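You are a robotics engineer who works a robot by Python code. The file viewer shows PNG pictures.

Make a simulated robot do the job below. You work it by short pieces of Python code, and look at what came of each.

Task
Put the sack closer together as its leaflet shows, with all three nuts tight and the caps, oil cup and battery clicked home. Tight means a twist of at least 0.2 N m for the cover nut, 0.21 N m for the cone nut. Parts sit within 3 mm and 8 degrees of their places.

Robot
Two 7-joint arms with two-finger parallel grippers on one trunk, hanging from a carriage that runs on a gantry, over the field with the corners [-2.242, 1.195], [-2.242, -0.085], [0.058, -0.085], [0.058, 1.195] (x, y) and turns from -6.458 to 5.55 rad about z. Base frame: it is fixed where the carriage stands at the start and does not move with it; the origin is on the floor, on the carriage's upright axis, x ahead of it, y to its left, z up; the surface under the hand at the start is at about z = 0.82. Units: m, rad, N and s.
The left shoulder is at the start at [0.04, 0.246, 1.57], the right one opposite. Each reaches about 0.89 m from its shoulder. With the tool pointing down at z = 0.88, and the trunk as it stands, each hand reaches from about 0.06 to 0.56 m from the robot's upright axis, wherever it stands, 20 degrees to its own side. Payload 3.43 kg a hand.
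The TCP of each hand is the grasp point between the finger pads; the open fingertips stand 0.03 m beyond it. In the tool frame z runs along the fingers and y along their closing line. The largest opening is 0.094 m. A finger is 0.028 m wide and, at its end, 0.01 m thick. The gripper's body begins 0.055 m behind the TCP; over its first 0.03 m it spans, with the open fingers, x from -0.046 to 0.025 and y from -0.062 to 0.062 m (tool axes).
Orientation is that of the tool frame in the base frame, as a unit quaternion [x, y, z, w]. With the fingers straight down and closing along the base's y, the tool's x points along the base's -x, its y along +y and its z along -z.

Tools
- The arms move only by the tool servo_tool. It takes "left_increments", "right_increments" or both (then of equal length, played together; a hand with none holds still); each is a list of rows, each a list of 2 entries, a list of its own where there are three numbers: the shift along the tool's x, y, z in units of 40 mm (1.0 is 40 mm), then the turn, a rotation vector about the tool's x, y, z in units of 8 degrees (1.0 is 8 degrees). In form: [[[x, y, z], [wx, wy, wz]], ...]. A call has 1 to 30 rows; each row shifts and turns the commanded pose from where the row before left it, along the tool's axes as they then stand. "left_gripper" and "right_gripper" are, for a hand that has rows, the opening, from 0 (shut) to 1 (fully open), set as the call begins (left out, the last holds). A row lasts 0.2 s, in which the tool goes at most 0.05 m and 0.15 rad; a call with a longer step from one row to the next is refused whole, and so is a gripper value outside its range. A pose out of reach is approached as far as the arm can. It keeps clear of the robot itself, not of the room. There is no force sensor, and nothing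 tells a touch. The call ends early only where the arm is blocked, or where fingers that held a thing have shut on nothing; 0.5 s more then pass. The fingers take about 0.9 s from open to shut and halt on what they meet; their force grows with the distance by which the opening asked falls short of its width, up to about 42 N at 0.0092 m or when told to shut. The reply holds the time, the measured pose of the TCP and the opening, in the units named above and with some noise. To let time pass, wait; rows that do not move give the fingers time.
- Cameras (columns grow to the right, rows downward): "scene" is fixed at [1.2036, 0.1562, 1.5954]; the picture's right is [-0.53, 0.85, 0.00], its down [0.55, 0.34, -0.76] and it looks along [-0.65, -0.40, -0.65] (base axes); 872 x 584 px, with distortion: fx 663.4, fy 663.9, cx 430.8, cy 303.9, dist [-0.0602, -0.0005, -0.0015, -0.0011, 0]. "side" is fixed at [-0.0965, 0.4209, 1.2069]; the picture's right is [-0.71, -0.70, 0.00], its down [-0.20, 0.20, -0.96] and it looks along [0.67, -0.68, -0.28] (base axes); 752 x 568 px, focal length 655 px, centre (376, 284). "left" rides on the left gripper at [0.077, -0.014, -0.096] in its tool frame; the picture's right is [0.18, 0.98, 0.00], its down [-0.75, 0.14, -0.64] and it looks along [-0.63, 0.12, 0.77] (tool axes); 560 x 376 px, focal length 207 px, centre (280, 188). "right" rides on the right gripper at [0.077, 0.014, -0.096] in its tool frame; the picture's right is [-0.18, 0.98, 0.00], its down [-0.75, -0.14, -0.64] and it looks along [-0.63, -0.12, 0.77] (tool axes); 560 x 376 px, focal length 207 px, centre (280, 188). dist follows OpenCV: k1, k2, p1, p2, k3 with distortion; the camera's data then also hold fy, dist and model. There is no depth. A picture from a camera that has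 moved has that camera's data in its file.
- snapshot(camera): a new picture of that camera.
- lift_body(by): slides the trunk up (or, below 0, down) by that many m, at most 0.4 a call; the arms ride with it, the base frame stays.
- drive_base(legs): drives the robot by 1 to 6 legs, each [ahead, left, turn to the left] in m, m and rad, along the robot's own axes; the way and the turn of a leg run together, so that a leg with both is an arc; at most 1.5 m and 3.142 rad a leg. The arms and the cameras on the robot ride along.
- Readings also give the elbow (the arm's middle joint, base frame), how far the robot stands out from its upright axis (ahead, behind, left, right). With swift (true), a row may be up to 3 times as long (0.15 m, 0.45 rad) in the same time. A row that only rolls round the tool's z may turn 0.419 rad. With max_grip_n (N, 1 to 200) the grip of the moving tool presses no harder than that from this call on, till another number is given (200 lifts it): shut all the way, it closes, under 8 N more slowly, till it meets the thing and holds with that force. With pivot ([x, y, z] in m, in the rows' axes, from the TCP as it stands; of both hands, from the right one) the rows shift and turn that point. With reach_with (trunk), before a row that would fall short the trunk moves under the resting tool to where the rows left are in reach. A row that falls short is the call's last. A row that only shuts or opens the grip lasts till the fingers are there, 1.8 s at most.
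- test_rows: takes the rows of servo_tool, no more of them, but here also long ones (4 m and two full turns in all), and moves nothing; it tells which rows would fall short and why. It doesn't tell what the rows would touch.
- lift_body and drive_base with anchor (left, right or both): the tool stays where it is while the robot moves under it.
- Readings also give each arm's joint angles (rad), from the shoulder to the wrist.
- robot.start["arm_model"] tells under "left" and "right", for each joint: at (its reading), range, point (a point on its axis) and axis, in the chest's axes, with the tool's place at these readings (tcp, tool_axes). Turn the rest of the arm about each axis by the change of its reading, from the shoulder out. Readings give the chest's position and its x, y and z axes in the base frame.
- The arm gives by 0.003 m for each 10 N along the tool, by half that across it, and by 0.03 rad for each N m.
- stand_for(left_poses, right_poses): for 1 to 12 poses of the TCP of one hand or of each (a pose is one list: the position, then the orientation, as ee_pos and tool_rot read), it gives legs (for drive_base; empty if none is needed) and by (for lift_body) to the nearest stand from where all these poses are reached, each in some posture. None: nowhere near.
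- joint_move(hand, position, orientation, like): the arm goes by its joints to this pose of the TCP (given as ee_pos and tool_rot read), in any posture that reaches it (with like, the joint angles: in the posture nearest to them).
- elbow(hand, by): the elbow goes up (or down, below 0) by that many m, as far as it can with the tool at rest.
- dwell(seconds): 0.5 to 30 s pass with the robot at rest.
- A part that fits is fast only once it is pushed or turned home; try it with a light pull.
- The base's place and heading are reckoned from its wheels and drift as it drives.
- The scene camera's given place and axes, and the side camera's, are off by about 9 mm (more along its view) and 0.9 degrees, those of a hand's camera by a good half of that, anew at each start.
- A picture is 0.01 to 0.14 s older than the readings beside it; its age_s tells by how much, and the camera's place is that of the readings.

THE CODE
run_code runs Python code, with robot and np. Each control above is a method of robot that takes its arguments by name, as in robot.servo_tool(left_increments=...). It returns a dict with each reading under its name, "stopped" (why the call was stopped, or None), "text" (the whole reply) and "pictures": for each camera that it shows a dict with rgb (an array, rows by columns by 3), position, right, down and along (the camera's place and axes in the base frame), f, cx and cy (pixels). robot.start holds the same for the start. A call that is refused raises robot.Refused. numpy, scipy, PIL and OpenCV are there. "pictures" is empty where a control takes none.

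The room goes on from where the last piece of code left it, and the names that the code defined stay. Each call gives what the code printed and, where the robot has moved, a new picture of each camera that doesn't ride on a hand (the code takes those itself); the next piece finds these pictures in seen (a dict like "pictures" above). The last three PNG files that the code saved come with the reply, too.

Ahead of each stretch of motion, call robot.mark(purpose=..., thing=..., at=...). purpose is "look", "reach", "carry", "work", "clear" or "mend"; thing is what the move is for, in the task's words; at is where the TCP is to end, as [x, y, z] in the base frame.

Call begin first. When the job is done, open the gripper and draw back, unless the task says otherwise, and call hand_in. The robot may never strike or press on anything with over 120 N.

Request:
begin()

```text
The code runs in /workdir/runs/start0.
clock: 0.0
left_ee_pos: [0.4633, -0.0272, 1.164]
left_tool_rot: [0.0, 1.0, 0.001, 0.0]
left_grip_width: 0.0938
left_joint angles: [0.339, -0.169, -0.613, 1.529, 0.188, -1.906, 0.452]
left_elbow: [0.1724, 0.1729, 1.2668]
right_ee_pos: [0.4051, -0.3642, 1.0858]
right_tool_rot: [0.0, 1.0, 0.0, 0.0]
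right_grip_width: 0.0938
right_joint angles: [-0.019, -0.007, 0.311, 1.801, 0.0, -1.78, -0.312]
right_elbow: [0.0623, -0.2553, 1.2297]
trunk travel left (down, up): [-0.723, 0.058]
robot x, y, heading: [0.0003, -0.0033, 0.003]
stands out: [0.514, 0.094, 0.312, 0.426]
chest position: [0.0001, 0.0007, 1.5697]
chest axes: [[1.0, 0.0, 0.0], [0.0, 1.0, 0.0], [0.0, 0.0, 1.0]]
at 0 s; pictures: scene, side
```

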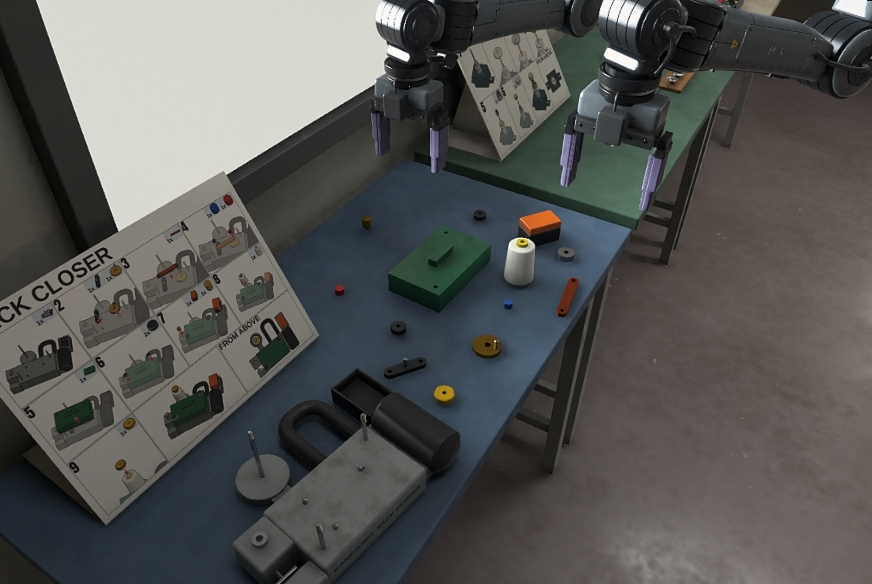

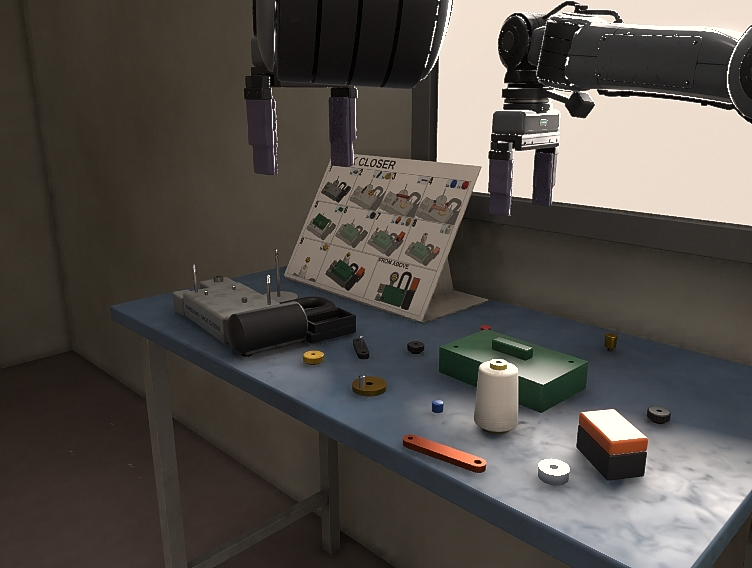

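```python
from PIL import Image
import cv2, json
print({k:(v if k not in('pictures',) else list(v)) for k,v in robot.start.items()})
P={}
for c in ['scene','side','left','right']:
    r=robot.snapshot(camera=c)
    P[c]=r['pictures'][c]
    print(c,{k:v for k,v in P[c].items() if k!='rgb'})
    Image.fromarray(P[c]['rgb']).save(f'{c}0.png')
Image.fromarray(P['scene']['rgb'][160:530,0:330]).resize((1320,1480),Image.LANCZOS).save('leaf.png')
```

```text
{'stopped': None, 'text': 'clock: 0.0\nleft_ee_pos: [0.4633, -0.0272, 1.164]\nleft_tool_rot: [0.0, 1.0, 0.001, 0.0]\nleft_grip_width: 0.0938\nleft_joint angles: [0.339, -0.169, -0.613, 1.529, 0.188, -1.906, 0.452]\nleft_elbow: [0.1724, 0.1729, 1.2668]\nright_ee_pos: [0.4051, -0.3642, 1.0858]\nright_tool_rot: [0.0, 1.0, 0.0, 0.0]\nright_grip_width: 0.0938\nright_joint angles: [-0.019, -0.007, 0.311, 1.801, 0.0, -1.78, -0.312]\nright_elbow: [0.0623, -0.2553, 1.2297]\ntrunk travel left (down, up): [-0.723, 0.058]\nrobot x, y, heading: [0.0003, -0.0033, 0.003]\nstands out: [0.514, 0.094, 0.312, 0.426]\nchest position: [0.0001, 0.0007, 1.5697]\nchest axes: [[1.0, 0.0, 0.0], [0.0, 1.0, 0.0], [0.0, 0.0, 1.0]]', 'clock': 0.0, 'left_ee_pos': [0.4633, -0.0272, 1.164], 'left_tool_rot': [0.0, 1.0, 0.001, 0.0], 'left_grip_width': 0.0938, 'left_joint angles': [0.339, -0.169, -0.613, 1.529, 0.188, -1.906, 0.452], 'left_elbow': [0.1724, 0.1729, 1.2668], 'right_ee_pos': [0.4051, -0.3642, 1.0858], 'right_tool_rot': [0.0, 1.0, 0.0, 0.0], 'right_grip_width': 0.0938, 'right_joint angles': [-0.019, -0.007, 0.311, 1.801, 0.0, -1.78, -0.312], 'right_elbow': [0.0623, -0.2553, 1.2297], 'trunk travel left (down, up)': [-0.723, 0.058], 'robot x, y, heading': [0.0003, -0.0033, 0.003], 'stands out': [0.514, 0.094, 0.312, 0.426], 'chest position': [0.0001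, 0.0007, 1.5697], 'chest axes': [[1.0, 0.0, 0.0], [0.0, 1.0, 0.0], [0.0, 0.0, 1.0]], 'pictures': ['scene', 'right', 'left', 'side'], 'arm_model': {'left': {'at': [0.33807, -0.1686, -0.61348, 1.52943, 0.18797, -1.90625, 0.45291], 'range': [[-1.15192, 2.96706], [-0.40143, 2.56563], [-2.56563, 2.56563], [0.03491, 2.51327], [-1.46608, 1.46608], [-2.00713, 2.00713], [-3.00197, 3.00197]], 'point': [[0.04, 0.1732, 0.0], [0.04, 0.2462, 0.0], [0.0732, 0.2291, -0.0945], [0.1739, 0.1716, -0.3037], [0.3961, 0.0046, -0.2417], [0.4624, -0.0277, -0.2159], [0.4624, -0.0277, -0.2709]], 'axis': [[0.0, -1.0, 0.0], [0.9434, 0.0, 0.3317], [-0.327, 0.1678, 0.93], [-0.5886, -0.8061, -0.0615], [-0.2961, 0.1442, 0.9442], [-0.4376, -0.8992, 0.0], [-0.0001, 0.0001, 1.0]], 'slides': [False, False, False, False, False, False, False], 'tcp': [0.4625, -0.0277, -0.4059], 'tool_axes': [[-1.0, 0.0001, -0.0001], [0.0001, 1.0, -0.0001], [0.0001, -0.0001, -1.0]]}, 'right': {'at': [-0.01955, -0.00663, 0.31102, 1.80083, 0.00052, -1.78024, -0.31172], 'range': [[-1.15192, 2.96706], [-0.40143, 2.56563], [-2.56563, 2.56563], [0.03491, 2.51327], [-1.46608, 1.46608], [-2.00713, 2.00713], [-3.00197, 3.00197]], 'point': [[0.04, -0.1732, 0.0], [0.04, -0.2462, 0.0], [0.038, -0.2455, -0.1016], [0.0631, -0.2535, -0.3394], [0.3329, -0.3403, -0.3111], [0.4056, -0.3637, -0.2948], [0.4056, -0.3637, -0.3498]], 'axis': [[0.0, -1.0, 0.0], [-0.9998, 0.0, 0.0196], [-0.0196, 0.0066, -0.9998], [-0.3062, -0.952, -0.0003], [0.198, -0.0634, -0.9781], [-0.3067, -0.9518, -0.0004], [0.0002, 0.0003, -1.0]], 'slides': [False, False, False, False, False, False, False], 'tcp': [0.4057, -0.3637, -0.4848], 'tool_axes': [[-1.0, 0.0, -0.0002], [0.0, 1.0, 0.0003], [0.0002, 0.0003, -1.0]]}}}
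scene {'position': array([1.2036, 0.1562, 1.5954]), 'right': array([-0.5254,  0.8509,  0.    ]), 'down': array([ 0.5548,  0.3425, -0.7582]), 'along': array([-0.6452, -0.3983, -0.652 ]), 'f': 663.4, 'cx': 430.8, 'cy': 303.9, 'fy': 663.9, 'dist': array([-0.0602, -0.0005, -0.0015, -0.0011,  0.    ]), 'model': 'radial', 'age_s': 0.06}
side {'position': array([-0.0965,  0.4209,  1.2069]), 'right': array([-0.7127, -0.7014,  0.    ]), 'down': array([-0.1976,  0.2008, -0.9595]), 'along': array([ 0.673 , -0.6839, -0.2817]), 'f': 655.1, 'cx': 376.0, 'cy': 284.0, 'age_s': 0.077}
left {'position': array([ 0.3857, -0.0416,  1.2609]), 'right': array([-0.1845,  0.9828,  0.0018]), 'down': array([0.7527, 0.1402, 0.6433]), 'along': array([ 0.6319,  0.1201, -0.7657]), 'f': 207.2, 'cx': 280.0, 'cy': 188.0, 'age_s': 0.038}
right {'position': array([ 0.3293, -0.3499,  1.1815]), 'right': array([1.837e-01, 9.830e-01, 8.000e-04]), 'down': array([ 0.7539, -0.1414,  0.6417]), 'along': array([ 0.6309, -0.1173, -0.767 ]), 'f': 207.2, 'cx': 280.0, 'cy': 188.0, 'age_s': 0.033}
at 0 s; pictures: left0.png, right0.png, leaf.png
```

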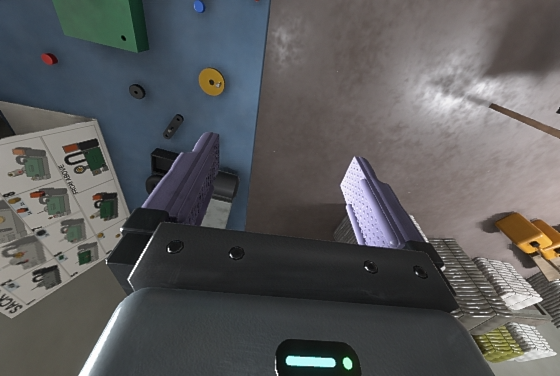

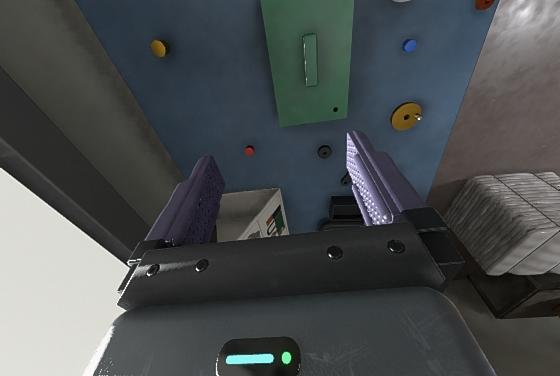

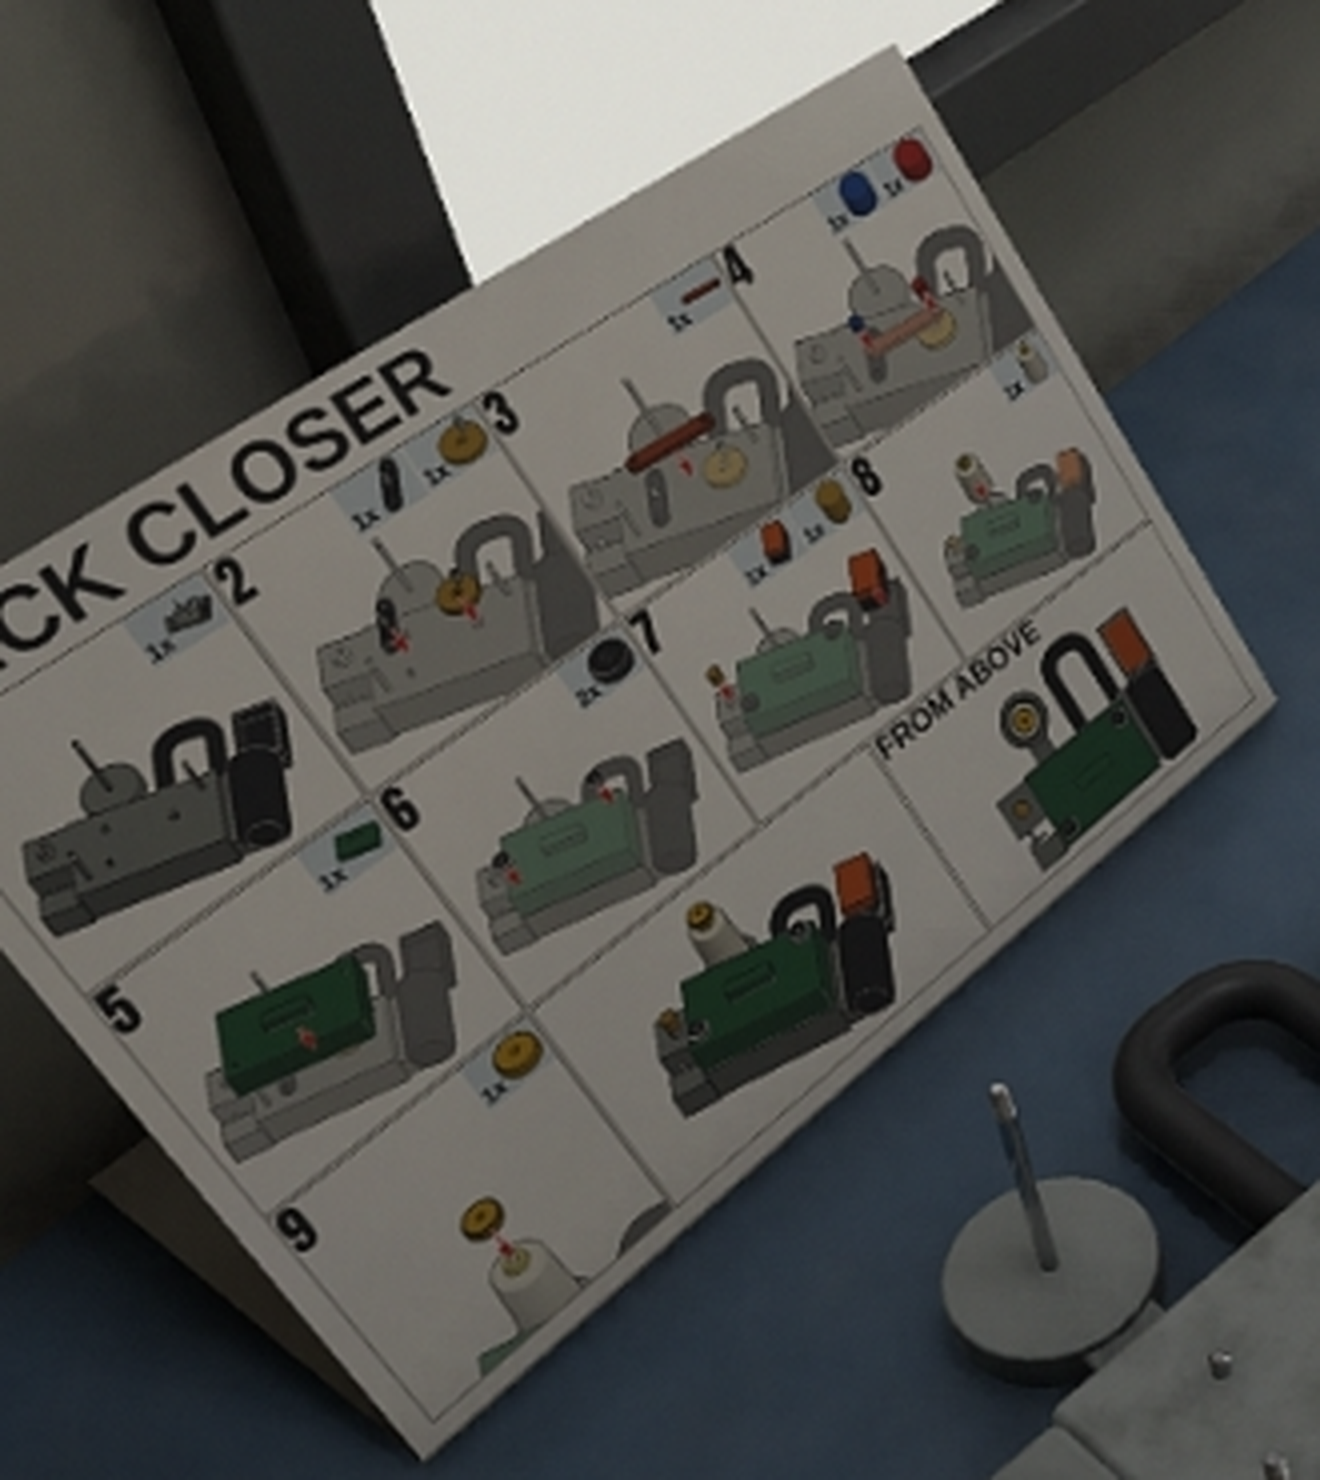

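```python
def snap(c,n=1):
    ims=[]
    for i in range(n):
        p=robot.snapshot(camera=c)['pictures'][c]; ims.append(p['rgb'].astype(np.float32))
    p=dict(p); p['avg']=np.mean(ims,0); p['rgb']=np.clip(p['avg']+.5,0,255).astype(np.uint8)
    return p
import time
t=time.time()
S=snap('scene',12); D=snap('side',12); print(time.time()-t)
def gam(a,g=0.7,k=1.0):
    return np.clip(255*(np.clip(a*k/255.,0,1))**g,0,255).astype(np.uint8)
def crop(p,x0,y0,x1,y1,s,fn,g=0.7,k=1.0):
    a=p['avg'] if 'avg' in p else p['rgb'].astype(np.float32)
    b=cv2.resize(a[y0:y1,x0:x1],None,fx=s,fy=s,interpolation=cv2.INTER_CUBIC)
    b=gam(b,g,k)
    Image.fromarray(b).save(fn); return b
src=np.float32([[-90,345],[223.5,171],[319,335],[106,525.5]])
dst=np.float32([[0,0],[1600,0],[1600,1130],[0,1130]])
H=cv2.getPerspectiveTransform(src,dst)
w=cv2.warpPerspective(S['avg'],H,(1600,1130),flags=cv2.INTER_CUBIC)
Image.fromarray(gam(w,0.8,1.6)).save('leaf.png')
crop(S,220,350,480,584,5,'mach.png',0.7,1.3)
crop(S,320,190,600,420,5,'parts.png',0.7,1.2)
print(robot.snapshot(camera='side')['clock'])
```

```text
13.584269046783447
Traceback (most recent call last):
  File "code2", line 25, in <module>
    print(robot.snapshot(camera='side')['clock'])
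          ~~~~~~~~~~~~~~~~~~~~~~~~~~~~~^^^^^^^^^
KeyError: 'clock'
at 0 s; pictures: leaf.png, mach.png, parts.png
```

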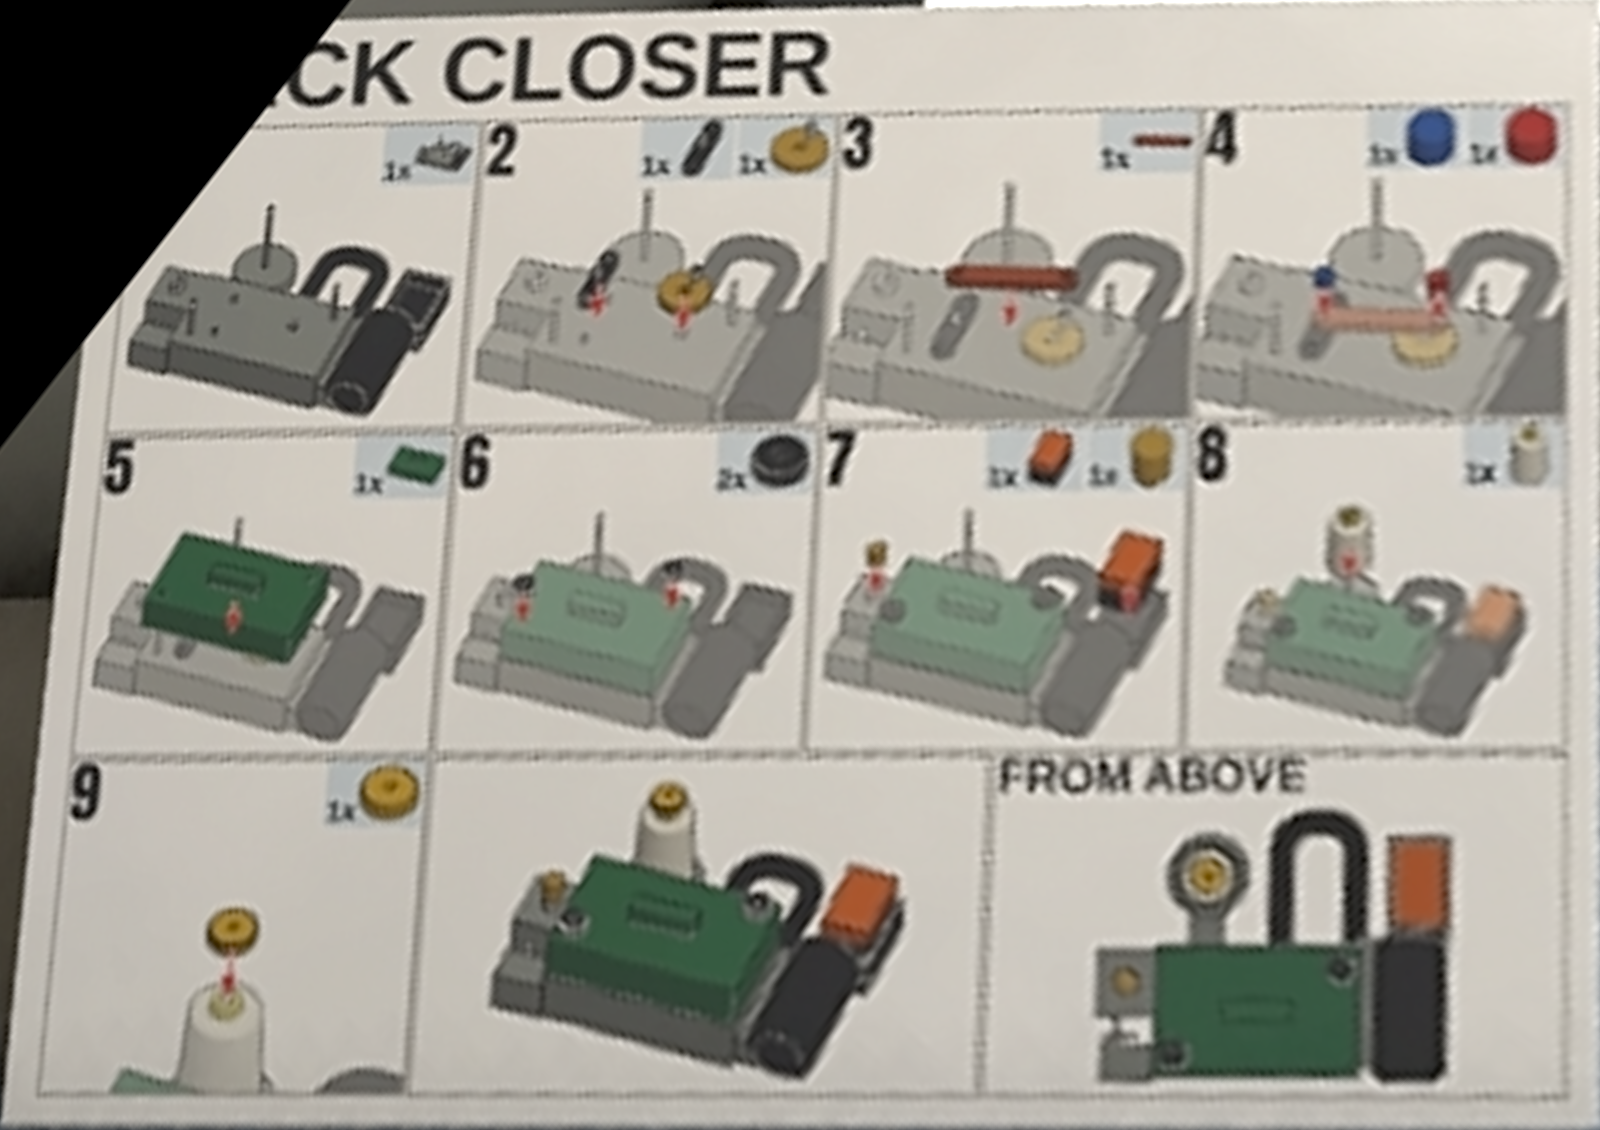

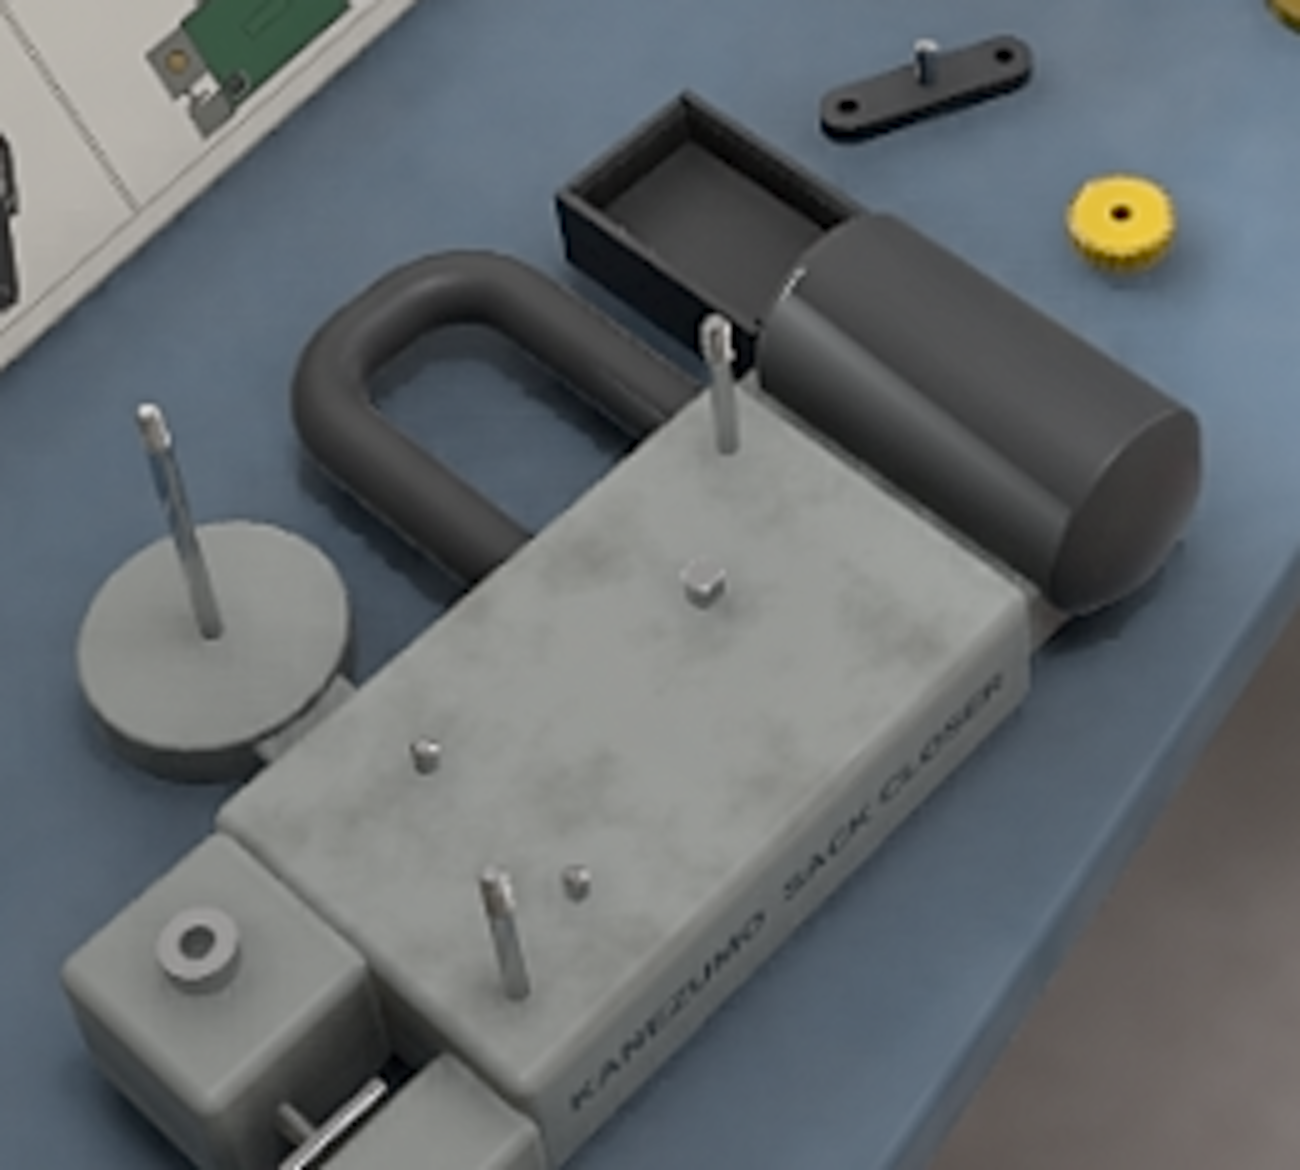

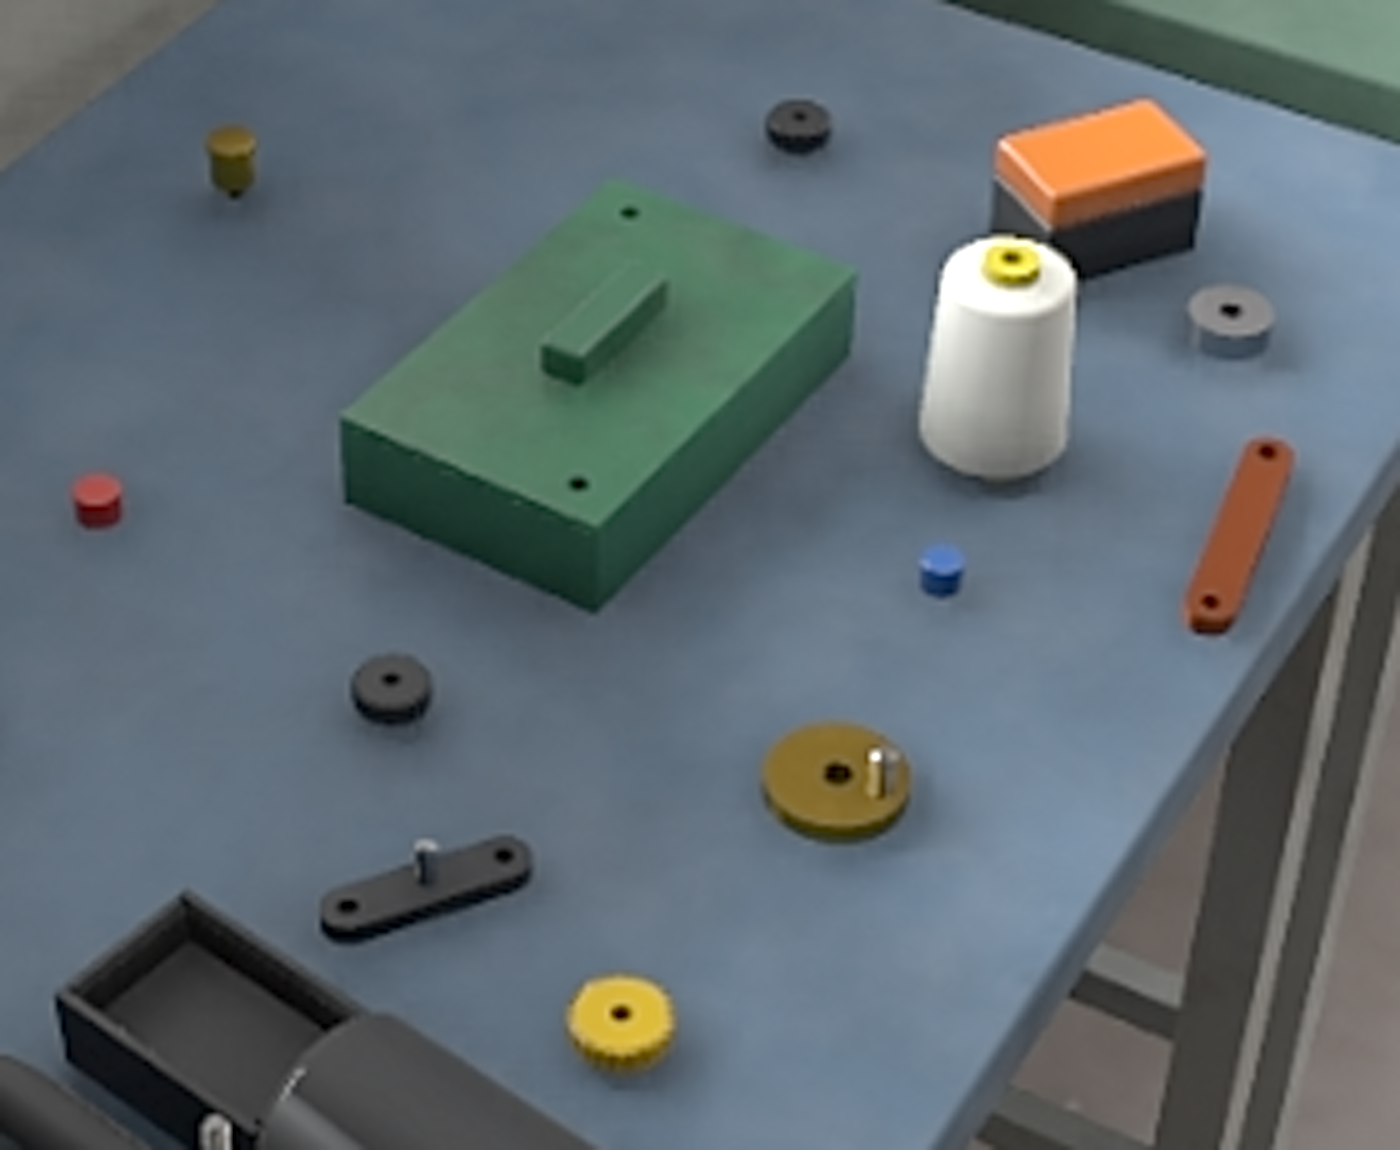

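```python
crop(D,160,230,400,410,6,'a.png',0.7,1.3)
crop(D,390,310,690,500,5,'b.png',0.7,1.0)
w=cv2.warpPerspective(S['avg'],np.array([[1.5,0,-1.5*470],[0,1.5,-150],[0,0,1]])@H,(1680,520),flags=cv2.INTER_LANCZOS4)
Image.fromarray(gam(w,1.0,1.7)).save('c.png')
```

```text
at 0 s; pictures: a.png, b.png, c.png
```

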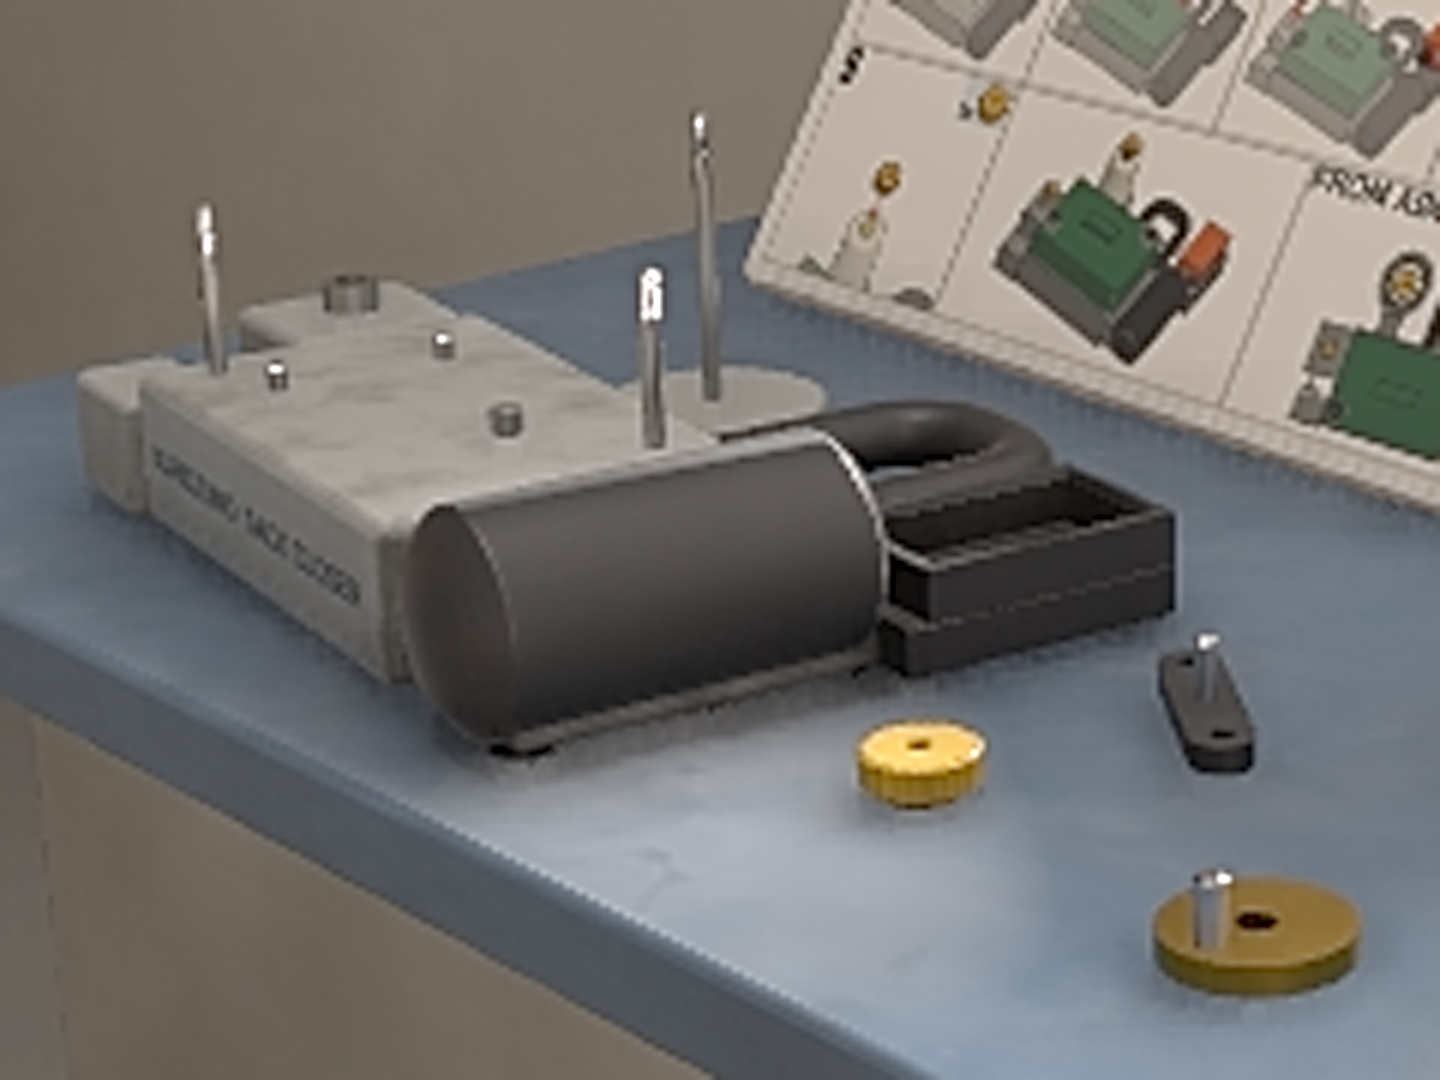

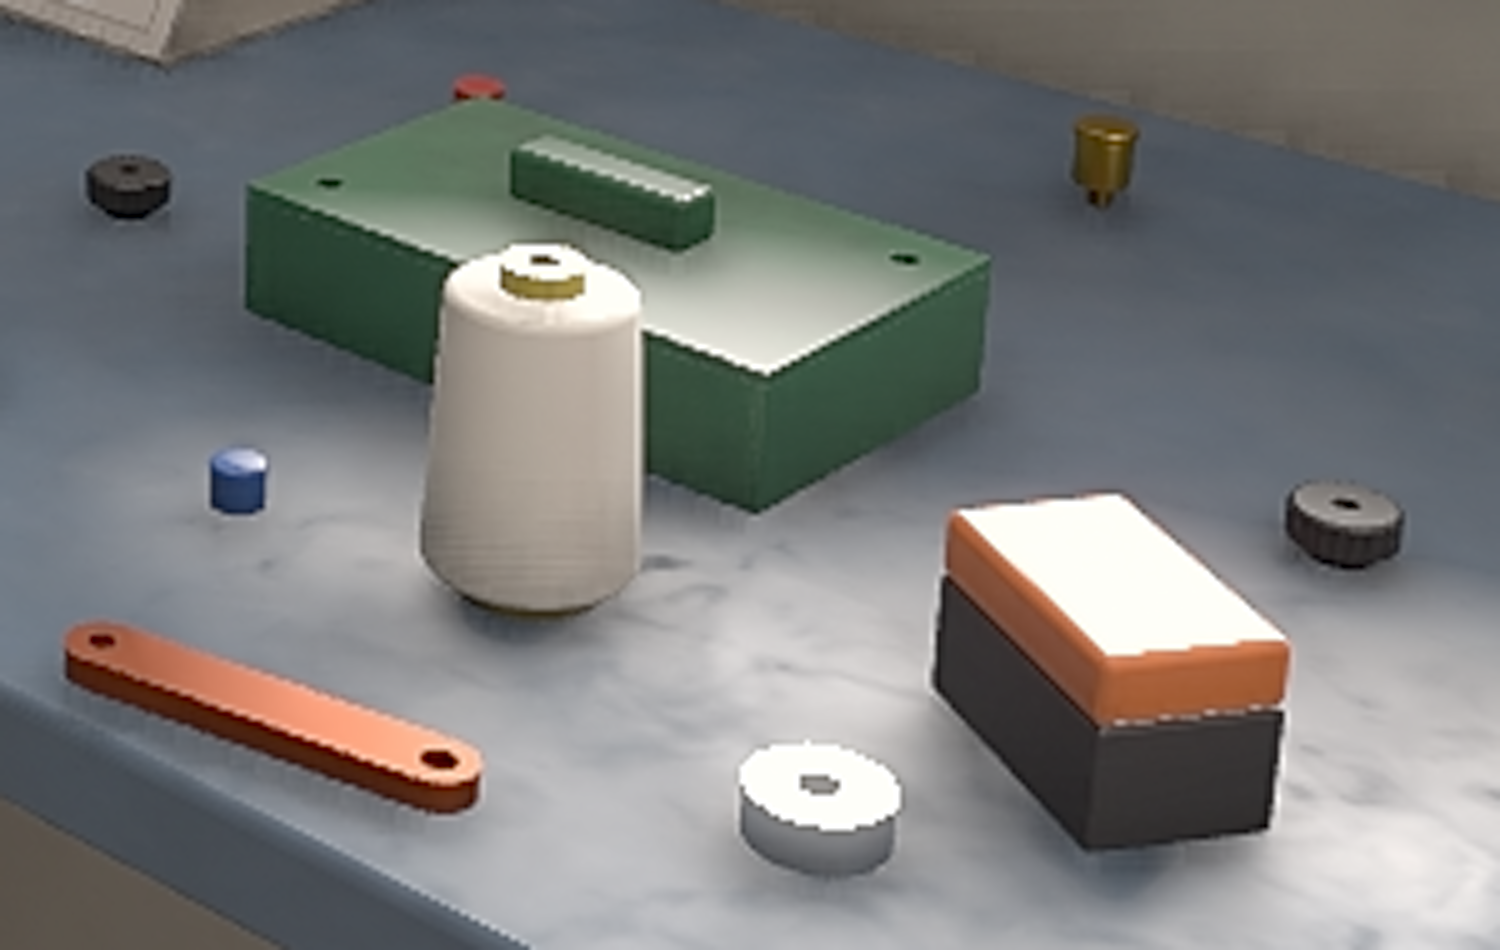

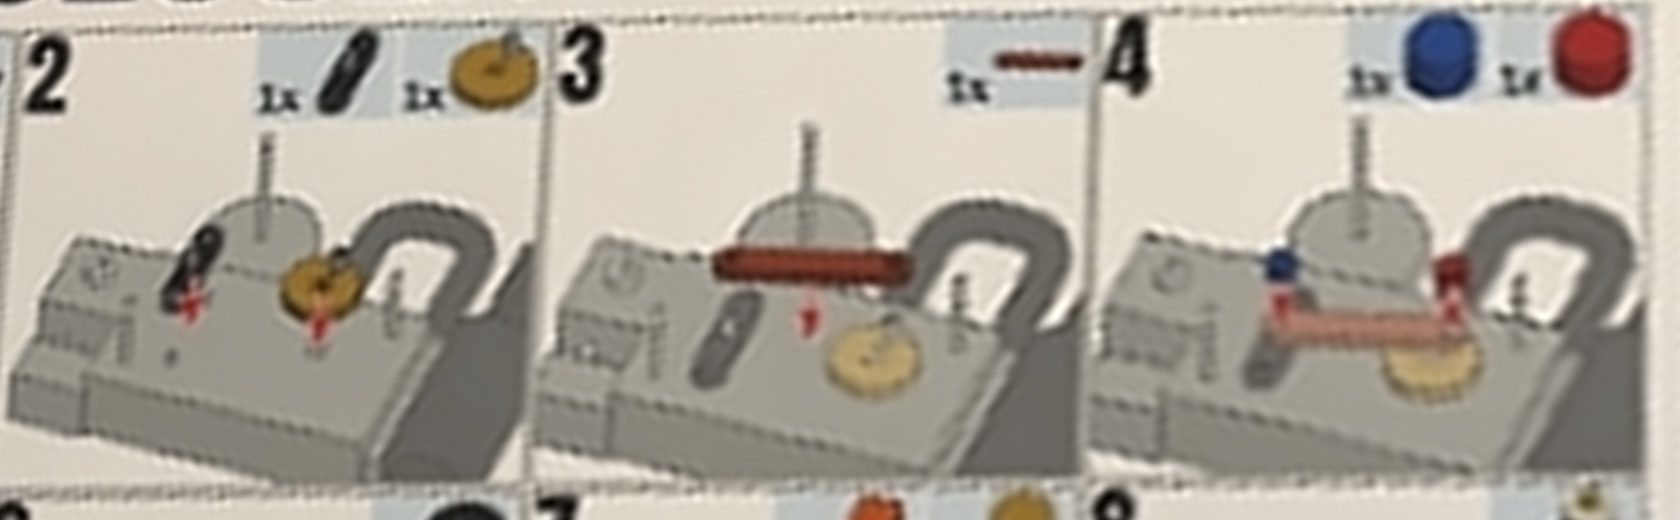

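```python
from scipy.spatial.transform import Rotation as Rot
from scipy.optimize import least_squares
np.set_printoptions(precision=4,suppress=True,linewidth=160)
def cp(o,s,*pts): return [np.array(o)+np.array(p)/s for p in pts]
sp=lambda x,y:np.array([320+x/5,190+y/5]); sm=lambda x,y:np.array([220+x/5,350+y/5])
db=lambda x,y:np.array([390+x/5,310+y/5]); da=lambda x,y:np.array([160+x/6,230+y/6])
C={
'oil':(sp(232,143),db(1107,127)),'nutB':(sp(799,118),db(1346,503)),
'covh_far':(sp(630,213),db(905,259)),'covh_near':(sp(578,484),db(330,183)),
'cov1':(sp(617,180),db(991,259)),'cov2':(sp(858,272),db(766,375)),'cov3':(sp(600,529),db(247,187)),'cov4':(sp(341,417),db(484,98)),
'cov2b':(sp(851,352),db(758,514)),'cov3b':(sp(596,612),db(247,308)),
'cone':(sp(1011,258),db(544,260)),'gray':(sp(1231,310),db(819,784)),
'linkA':(sp(1267,451),db(438,759)),'linkB':(sp(1210,602),db(102,640)),
'blue':(sp(941,558),db(239,461)),'red':(sp(97,488),db(479,87)),'nutA':(sp(391,680),db(128,169)),
'crank':(sp(838,773),da(1256,920)),'crankpin':(sp(884,755),da(1213,879)),
'rockA':(sp(504,856),da(1222,733)),'rockB':(sp(347,906),da(1187,661)),'rockpin':(sp(427,846),da(1207,638)),
'ynut':(sp(621,1013),da(918,744)),
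'stud1':(sm(494,876),da(205,207)),'stud1b':(sm(517,992),da(217,373)),
'stud2':(sm(716,322),da(652,270)),'stud2b':(sm(728,448),da(655,445)),
'spin':(sm(148,411),da(699,115)),'spinb':(sm(211,632),da(711,398)),
'pin1':(sm(575,876),da(276,367)),'pin2':(sm(425,747),da(443,337)),'shaft':(sm(703,577),da(506,410)),
'sock':(sm(197,942),da(351,281)),
'bay1':(sm(686,92),da(1174,511)),'bay2':(sm(556,194),da(1066,464)),
'bat1':(sp(997,142),db(1122,490)),'bat2':(sp(1147,98),db(1290,641)),'bat3':(sp(1206,153),db(1104,660)),'bat4':(sp(1054,199),db(950,510)),
}
def camR(p):
    M=np.array([p['right'],p['down'],p['along']]).T
    u,s,vt=np.linalg.svd(M); return u@vt
def proj(p,X,R=None,t=None):
    R=camR(p) if R is None else R; t=np.array(p['position']) if t is None else t
    Y=(np.atleast_2d(X)-t)@R
    x=Y[:,0]/Y[:,2]; y=Y[:,1]/Y[:,2]
    if 'dist' in p:
        k1,k2,p1,p2,k3=p['dist']; r2=x*x+y*y; k=1+k1*r2+k2*r2**2+k3*r2**3
        x,y=x*k+2*p1*x*y+p2*(r2+2*x*x), y*k+p1*(r2+2*y*y)+2*p2*x*y
    o=np.stack([p['f']*x+p['cx'],p.get('fy',p['f'])*y+p['cy']],1)
    return o if np.ndim(X)>1 else o[0]
def ray(p,uv,R=None):
    R=camR(p) if R is None else R
    K=np.array([[p['f'],0,p['cx']],[0,p.get('fy',p['f']),p['cy']],[0,0,1]])
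    xy=cv2.undistortPoints(np.array(uv,float).reshape(1,1,2),K,np.array(p.get('dist',np.zeros(5)))).ravel()
    d=R@np.array([xy[0],xy[1],1]); return d/np.linalg.norm(d)
def tri(obs):
    A=np.zeros((3,3));b=np.zeros(3)
    for p,uv in obs:
        d=ray(p,uv);M=np.eye(3)-np.outer(d,d);A+=M;b+=M@p['position']
    return np.linalg.solve(A,b)
def onz(p,uv,z):
    d=ray(p,uv); return p['position']+d*(z-p['position'][2])/d[2]
X0={}
for k,(a,b) in C.items():
    X0[k]=tri([(S,a),(D,b)]); print(k,X0[k],proj(S,X0[k])-a,proj(D,X0[k])-b)
L0=snap('left',8);R0=snap('right',8)
crop(L0,0,0,280,240,5,'a.png',0.7,1.2)
crop(R0,130,0,510,230,4,'b.png',0.7,1.2)
```

```text
oil [ 0.3173 -0.5408  0.8448] [1.2799 5.3312] [ 4.1733 -5.6078]
nutB [ 0.167  -0.3611  0.8342] [1.4523 5.595 ] [ 5.9781 -7.4912]
covh_far [ 0.2938 -0.3675  0.8594] [1.596  5.6724] [ 5.1125 -6.4651]
covh_near [ 0.4411 -0.3007  0.858 ] [1.9697 5.359 ] [ 4.4892 -5.135 ]
cov1 [ 0.2769 -0.3837  0.8594] [1.478  5.5091] [ 4.9861 -6.3741]
cov2 [ 0.2815 -0.2747  0.8594] [1.8392 5.6659] [ 5.6718 -6.7953]
cov3 [ 0.457  -0.2821  0.8574] [2.0463 5.3138] [ 4.4841 -5.    ]
cov4 [ 0.4527 -0.3932  0.8571] [1.7108 5.2871] [ 4.0101 -4.9045]
cov2b [ 0.2805 -0.2751  0.8209] [2.0166 5.6514] [ 5.8751 -6.8013]
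cov3b [ 0.4565 -0.2834  0.8188] [2.1029 5.0995] [ 4.4828 -4.8162]
cone [ 0.3035 -0.2048  0.9054] [2.0073 5.9417] [ 6.0066 -7.1046]
gray [ 0.1947 -0.1554  0.8333] [2.3051 5.7322] [ 7.4909 -8.3156]
linkA [ 0.2616 -0.1117  0.8289] [2.6822 5.5829] [ 7.3202 -7.5124]
linkB [ 0.3477 -0.0977  0.8278] [2.6923 5.0378] [ 6.2514 -5.9305]
blue [ 0.3802 -0.187   0.8308] [2.4103 5.3315] [ 5.5806 -5.7548]
red [ 0.5044 -0.466   0.8287] [1.766  5.3937] [ 3.7948 -4.6589]
nutA [ 0.534  -0.3178  0.831 ] [2.0363 5.0225] [ 3.9335 -4.2419]
crank [ 0.4889 -0.1702  0.826 ] [2.4748 4.85  ] [ 4.7575 -4.4517]
crankpin [ 0.4877 -0.155   0.8413] [2.4309 4.7394] [ 4.6826 -4.3552]
rockA [ 0.5774 -0.2451  0.8245] [2.2054 4.6699] [ 3.8584 -3.724 ]
rockB [ 0.622  -0.2757  0.8239] [2.2585 4.885 ] [ 3.7554 -3.6546]
rockpin [ 0.5991 -0.2604  0.8404] [2.0342 4.4635] [ 3.4965 -3.4377]
ynut [ 0.618 -0.177  0.829] [2.4226 4.4853] [ 3.8945 -3.3486]
stud1 [ 0.928  -0.1616  0.9127] [1.7203 3.0716] [ 1.8635 -1.2849]
stud1b [ 0.9285 -0.1616  0.861 ] [1.7725 3.0418] [ 1.9551 -1.2901]
stud2 [ 0.7721 -0.2113  0.9155] [1.9824 4.035 ] [ 2.6534 -2.3208]
stud2b [ 0.7732 -0.2106  0.8639] [2.0557 3.9331] [ 2.7529 -2.2756]
spin [ 0.8791 -0.3096  0.9262] [2.0599 4.6836] [ 2.4809 -2.3641]
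spinb [ 0.8795 -0.3095  0.8323] [1.8876 3.9095] [ 2.3233 -2.0001]
pin1 [ 0.8998 -0.1652  0.8685] [1.8701 3.2485] [ 2.1238 -1.4575]
pin2 [ 0.8916 -0.2186  0.8688] [1.9504 3.6793] [ 2.2792 -1.7427]
shaft [ 0.814  -0.1887  0.8699] [2.1262 3.8962] [ 2.6831 -2.0789]
sock [ 0.9626 -0.2307  0.8695] [1.7111 3.2632] [ 1.8635 -1.3726]
bay1 [ 0.6617 -0.3081  0.8488] [1.9731 4.5391] [ 3.173  -3.2008]
bay2 [ 0.7158 -0.3163  0.8482] [2.0977 4.7296] [ 3.1388 -3.0922]
bat1 [ 0.1838 -0.2651  0.866 ] [1.5691 5.5032] [ 6.1669 -7.5689]
bat2 [ 0.1272 -0.2256  0.8671] [1.7853 6.2315] [ 7.8103 -9.512 ]
bat3 [ 0.1511 -0.1897  0.8674] [1.9853 6.1878] [ 7.8636 -9.3458]
bat4 [ 0.2073 -0.229   0.8657] [1.7919 5.6394] [ 6.4054 -7.6569]
at 0 s; pictures: a.png, b.png
```

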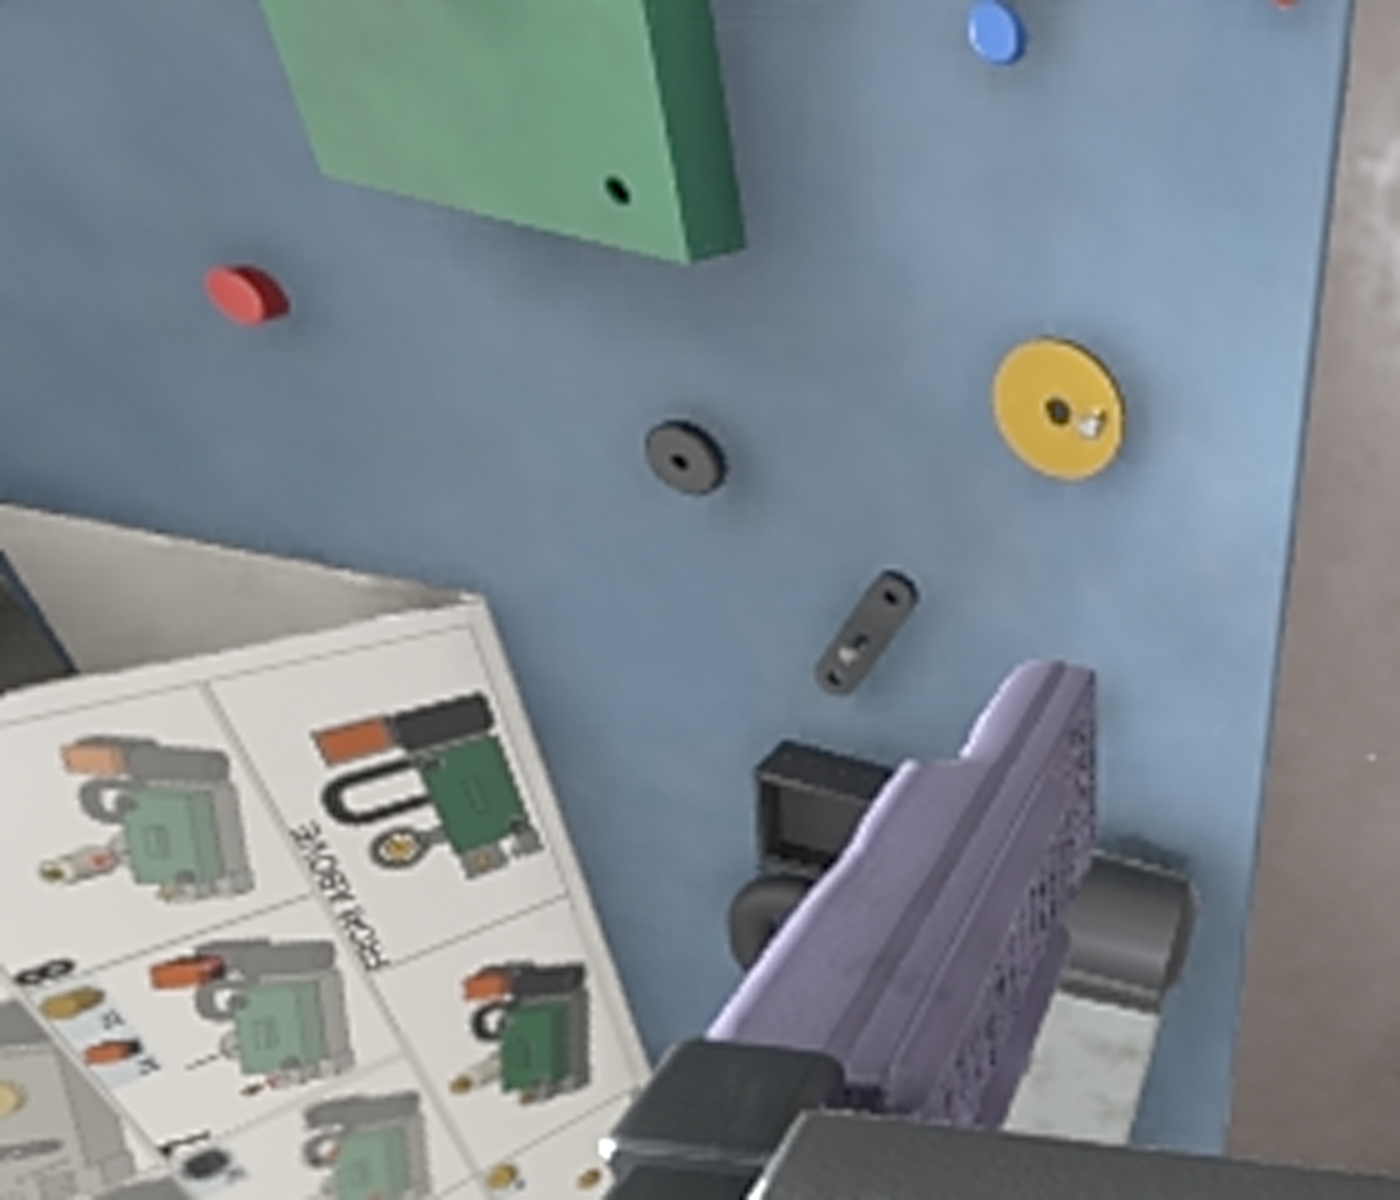

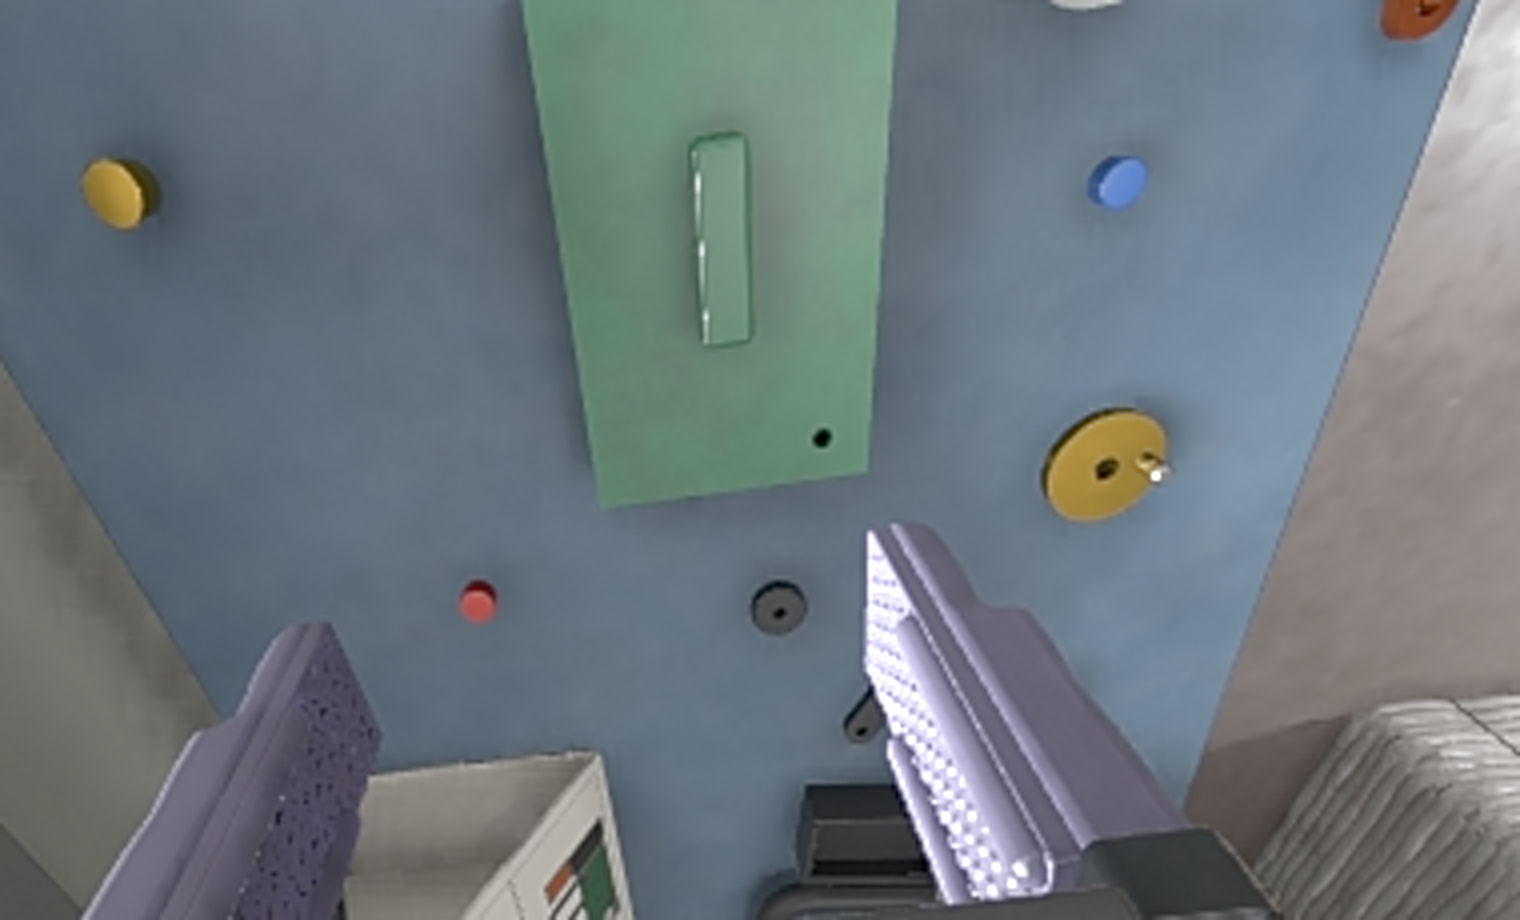

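```python
st=robot.start
def pose(r,h): return np.array(r[h+'_ee_pos']),Rot.from_quat(r[h+'_tool_rot']).as_matrix()
def view(p,x0,y0,x1,y1,s,pts=None,g=0.7,k=1.2,grid=None):
    a=p['avg'] if 'avg' in p else p['rgb'].astype(np.float32)
    M=np.array([[s,0,(0.5-x0)*s-0.5],[0,s,(0.5-y0)*s-0.5]])
    b=cv2.warpAffine(a,M,(int((x1-x0)*s),int((y1-y0)*s)),flags=cv2.INTER_CUBIC)
    b=np.ascontiguousarray(gam(b,g,k))
    if pts is not None:
        for q in pts:
            c=((np.array(q[:2],float)-[x0,y0])*s-0.5)
            if np.all(np.abs(c)<1e4): cv2.circle(b,(int(round(c[0]*16)),int(round(c[1]*16))),24,(255,0,0),-1,cv2.LINE_AA,4)
    return b
def save(b,fn): Image.fromarray(b).save(fn)
def tips(r,h):
    t,R=pose(r,h); w=r[h+'_grip_width']/2
    return np.array([t+R@np.array([x,sy*y,0.03]) for sy in(-1,1) for y in (w,w+0.01) for x in(-.014,.014)])
T=np.vstack([tips(st,'left'),tips(st,'right')])
save(view(S,360,90,680,230,5,proj(S,T)),'a.png')
save(view(D,240,120,570,230,5,proj(D,T)),'b.png')
save(np.vstack([view(L0,140,110,440,260,5,proj(L0,T[:8])),view(R0,140,110,440,260,5,proj(R0,T[8:]))]),'c.png')
```

```text
at 0 s; pictures: a.png, b.png, c.png
```

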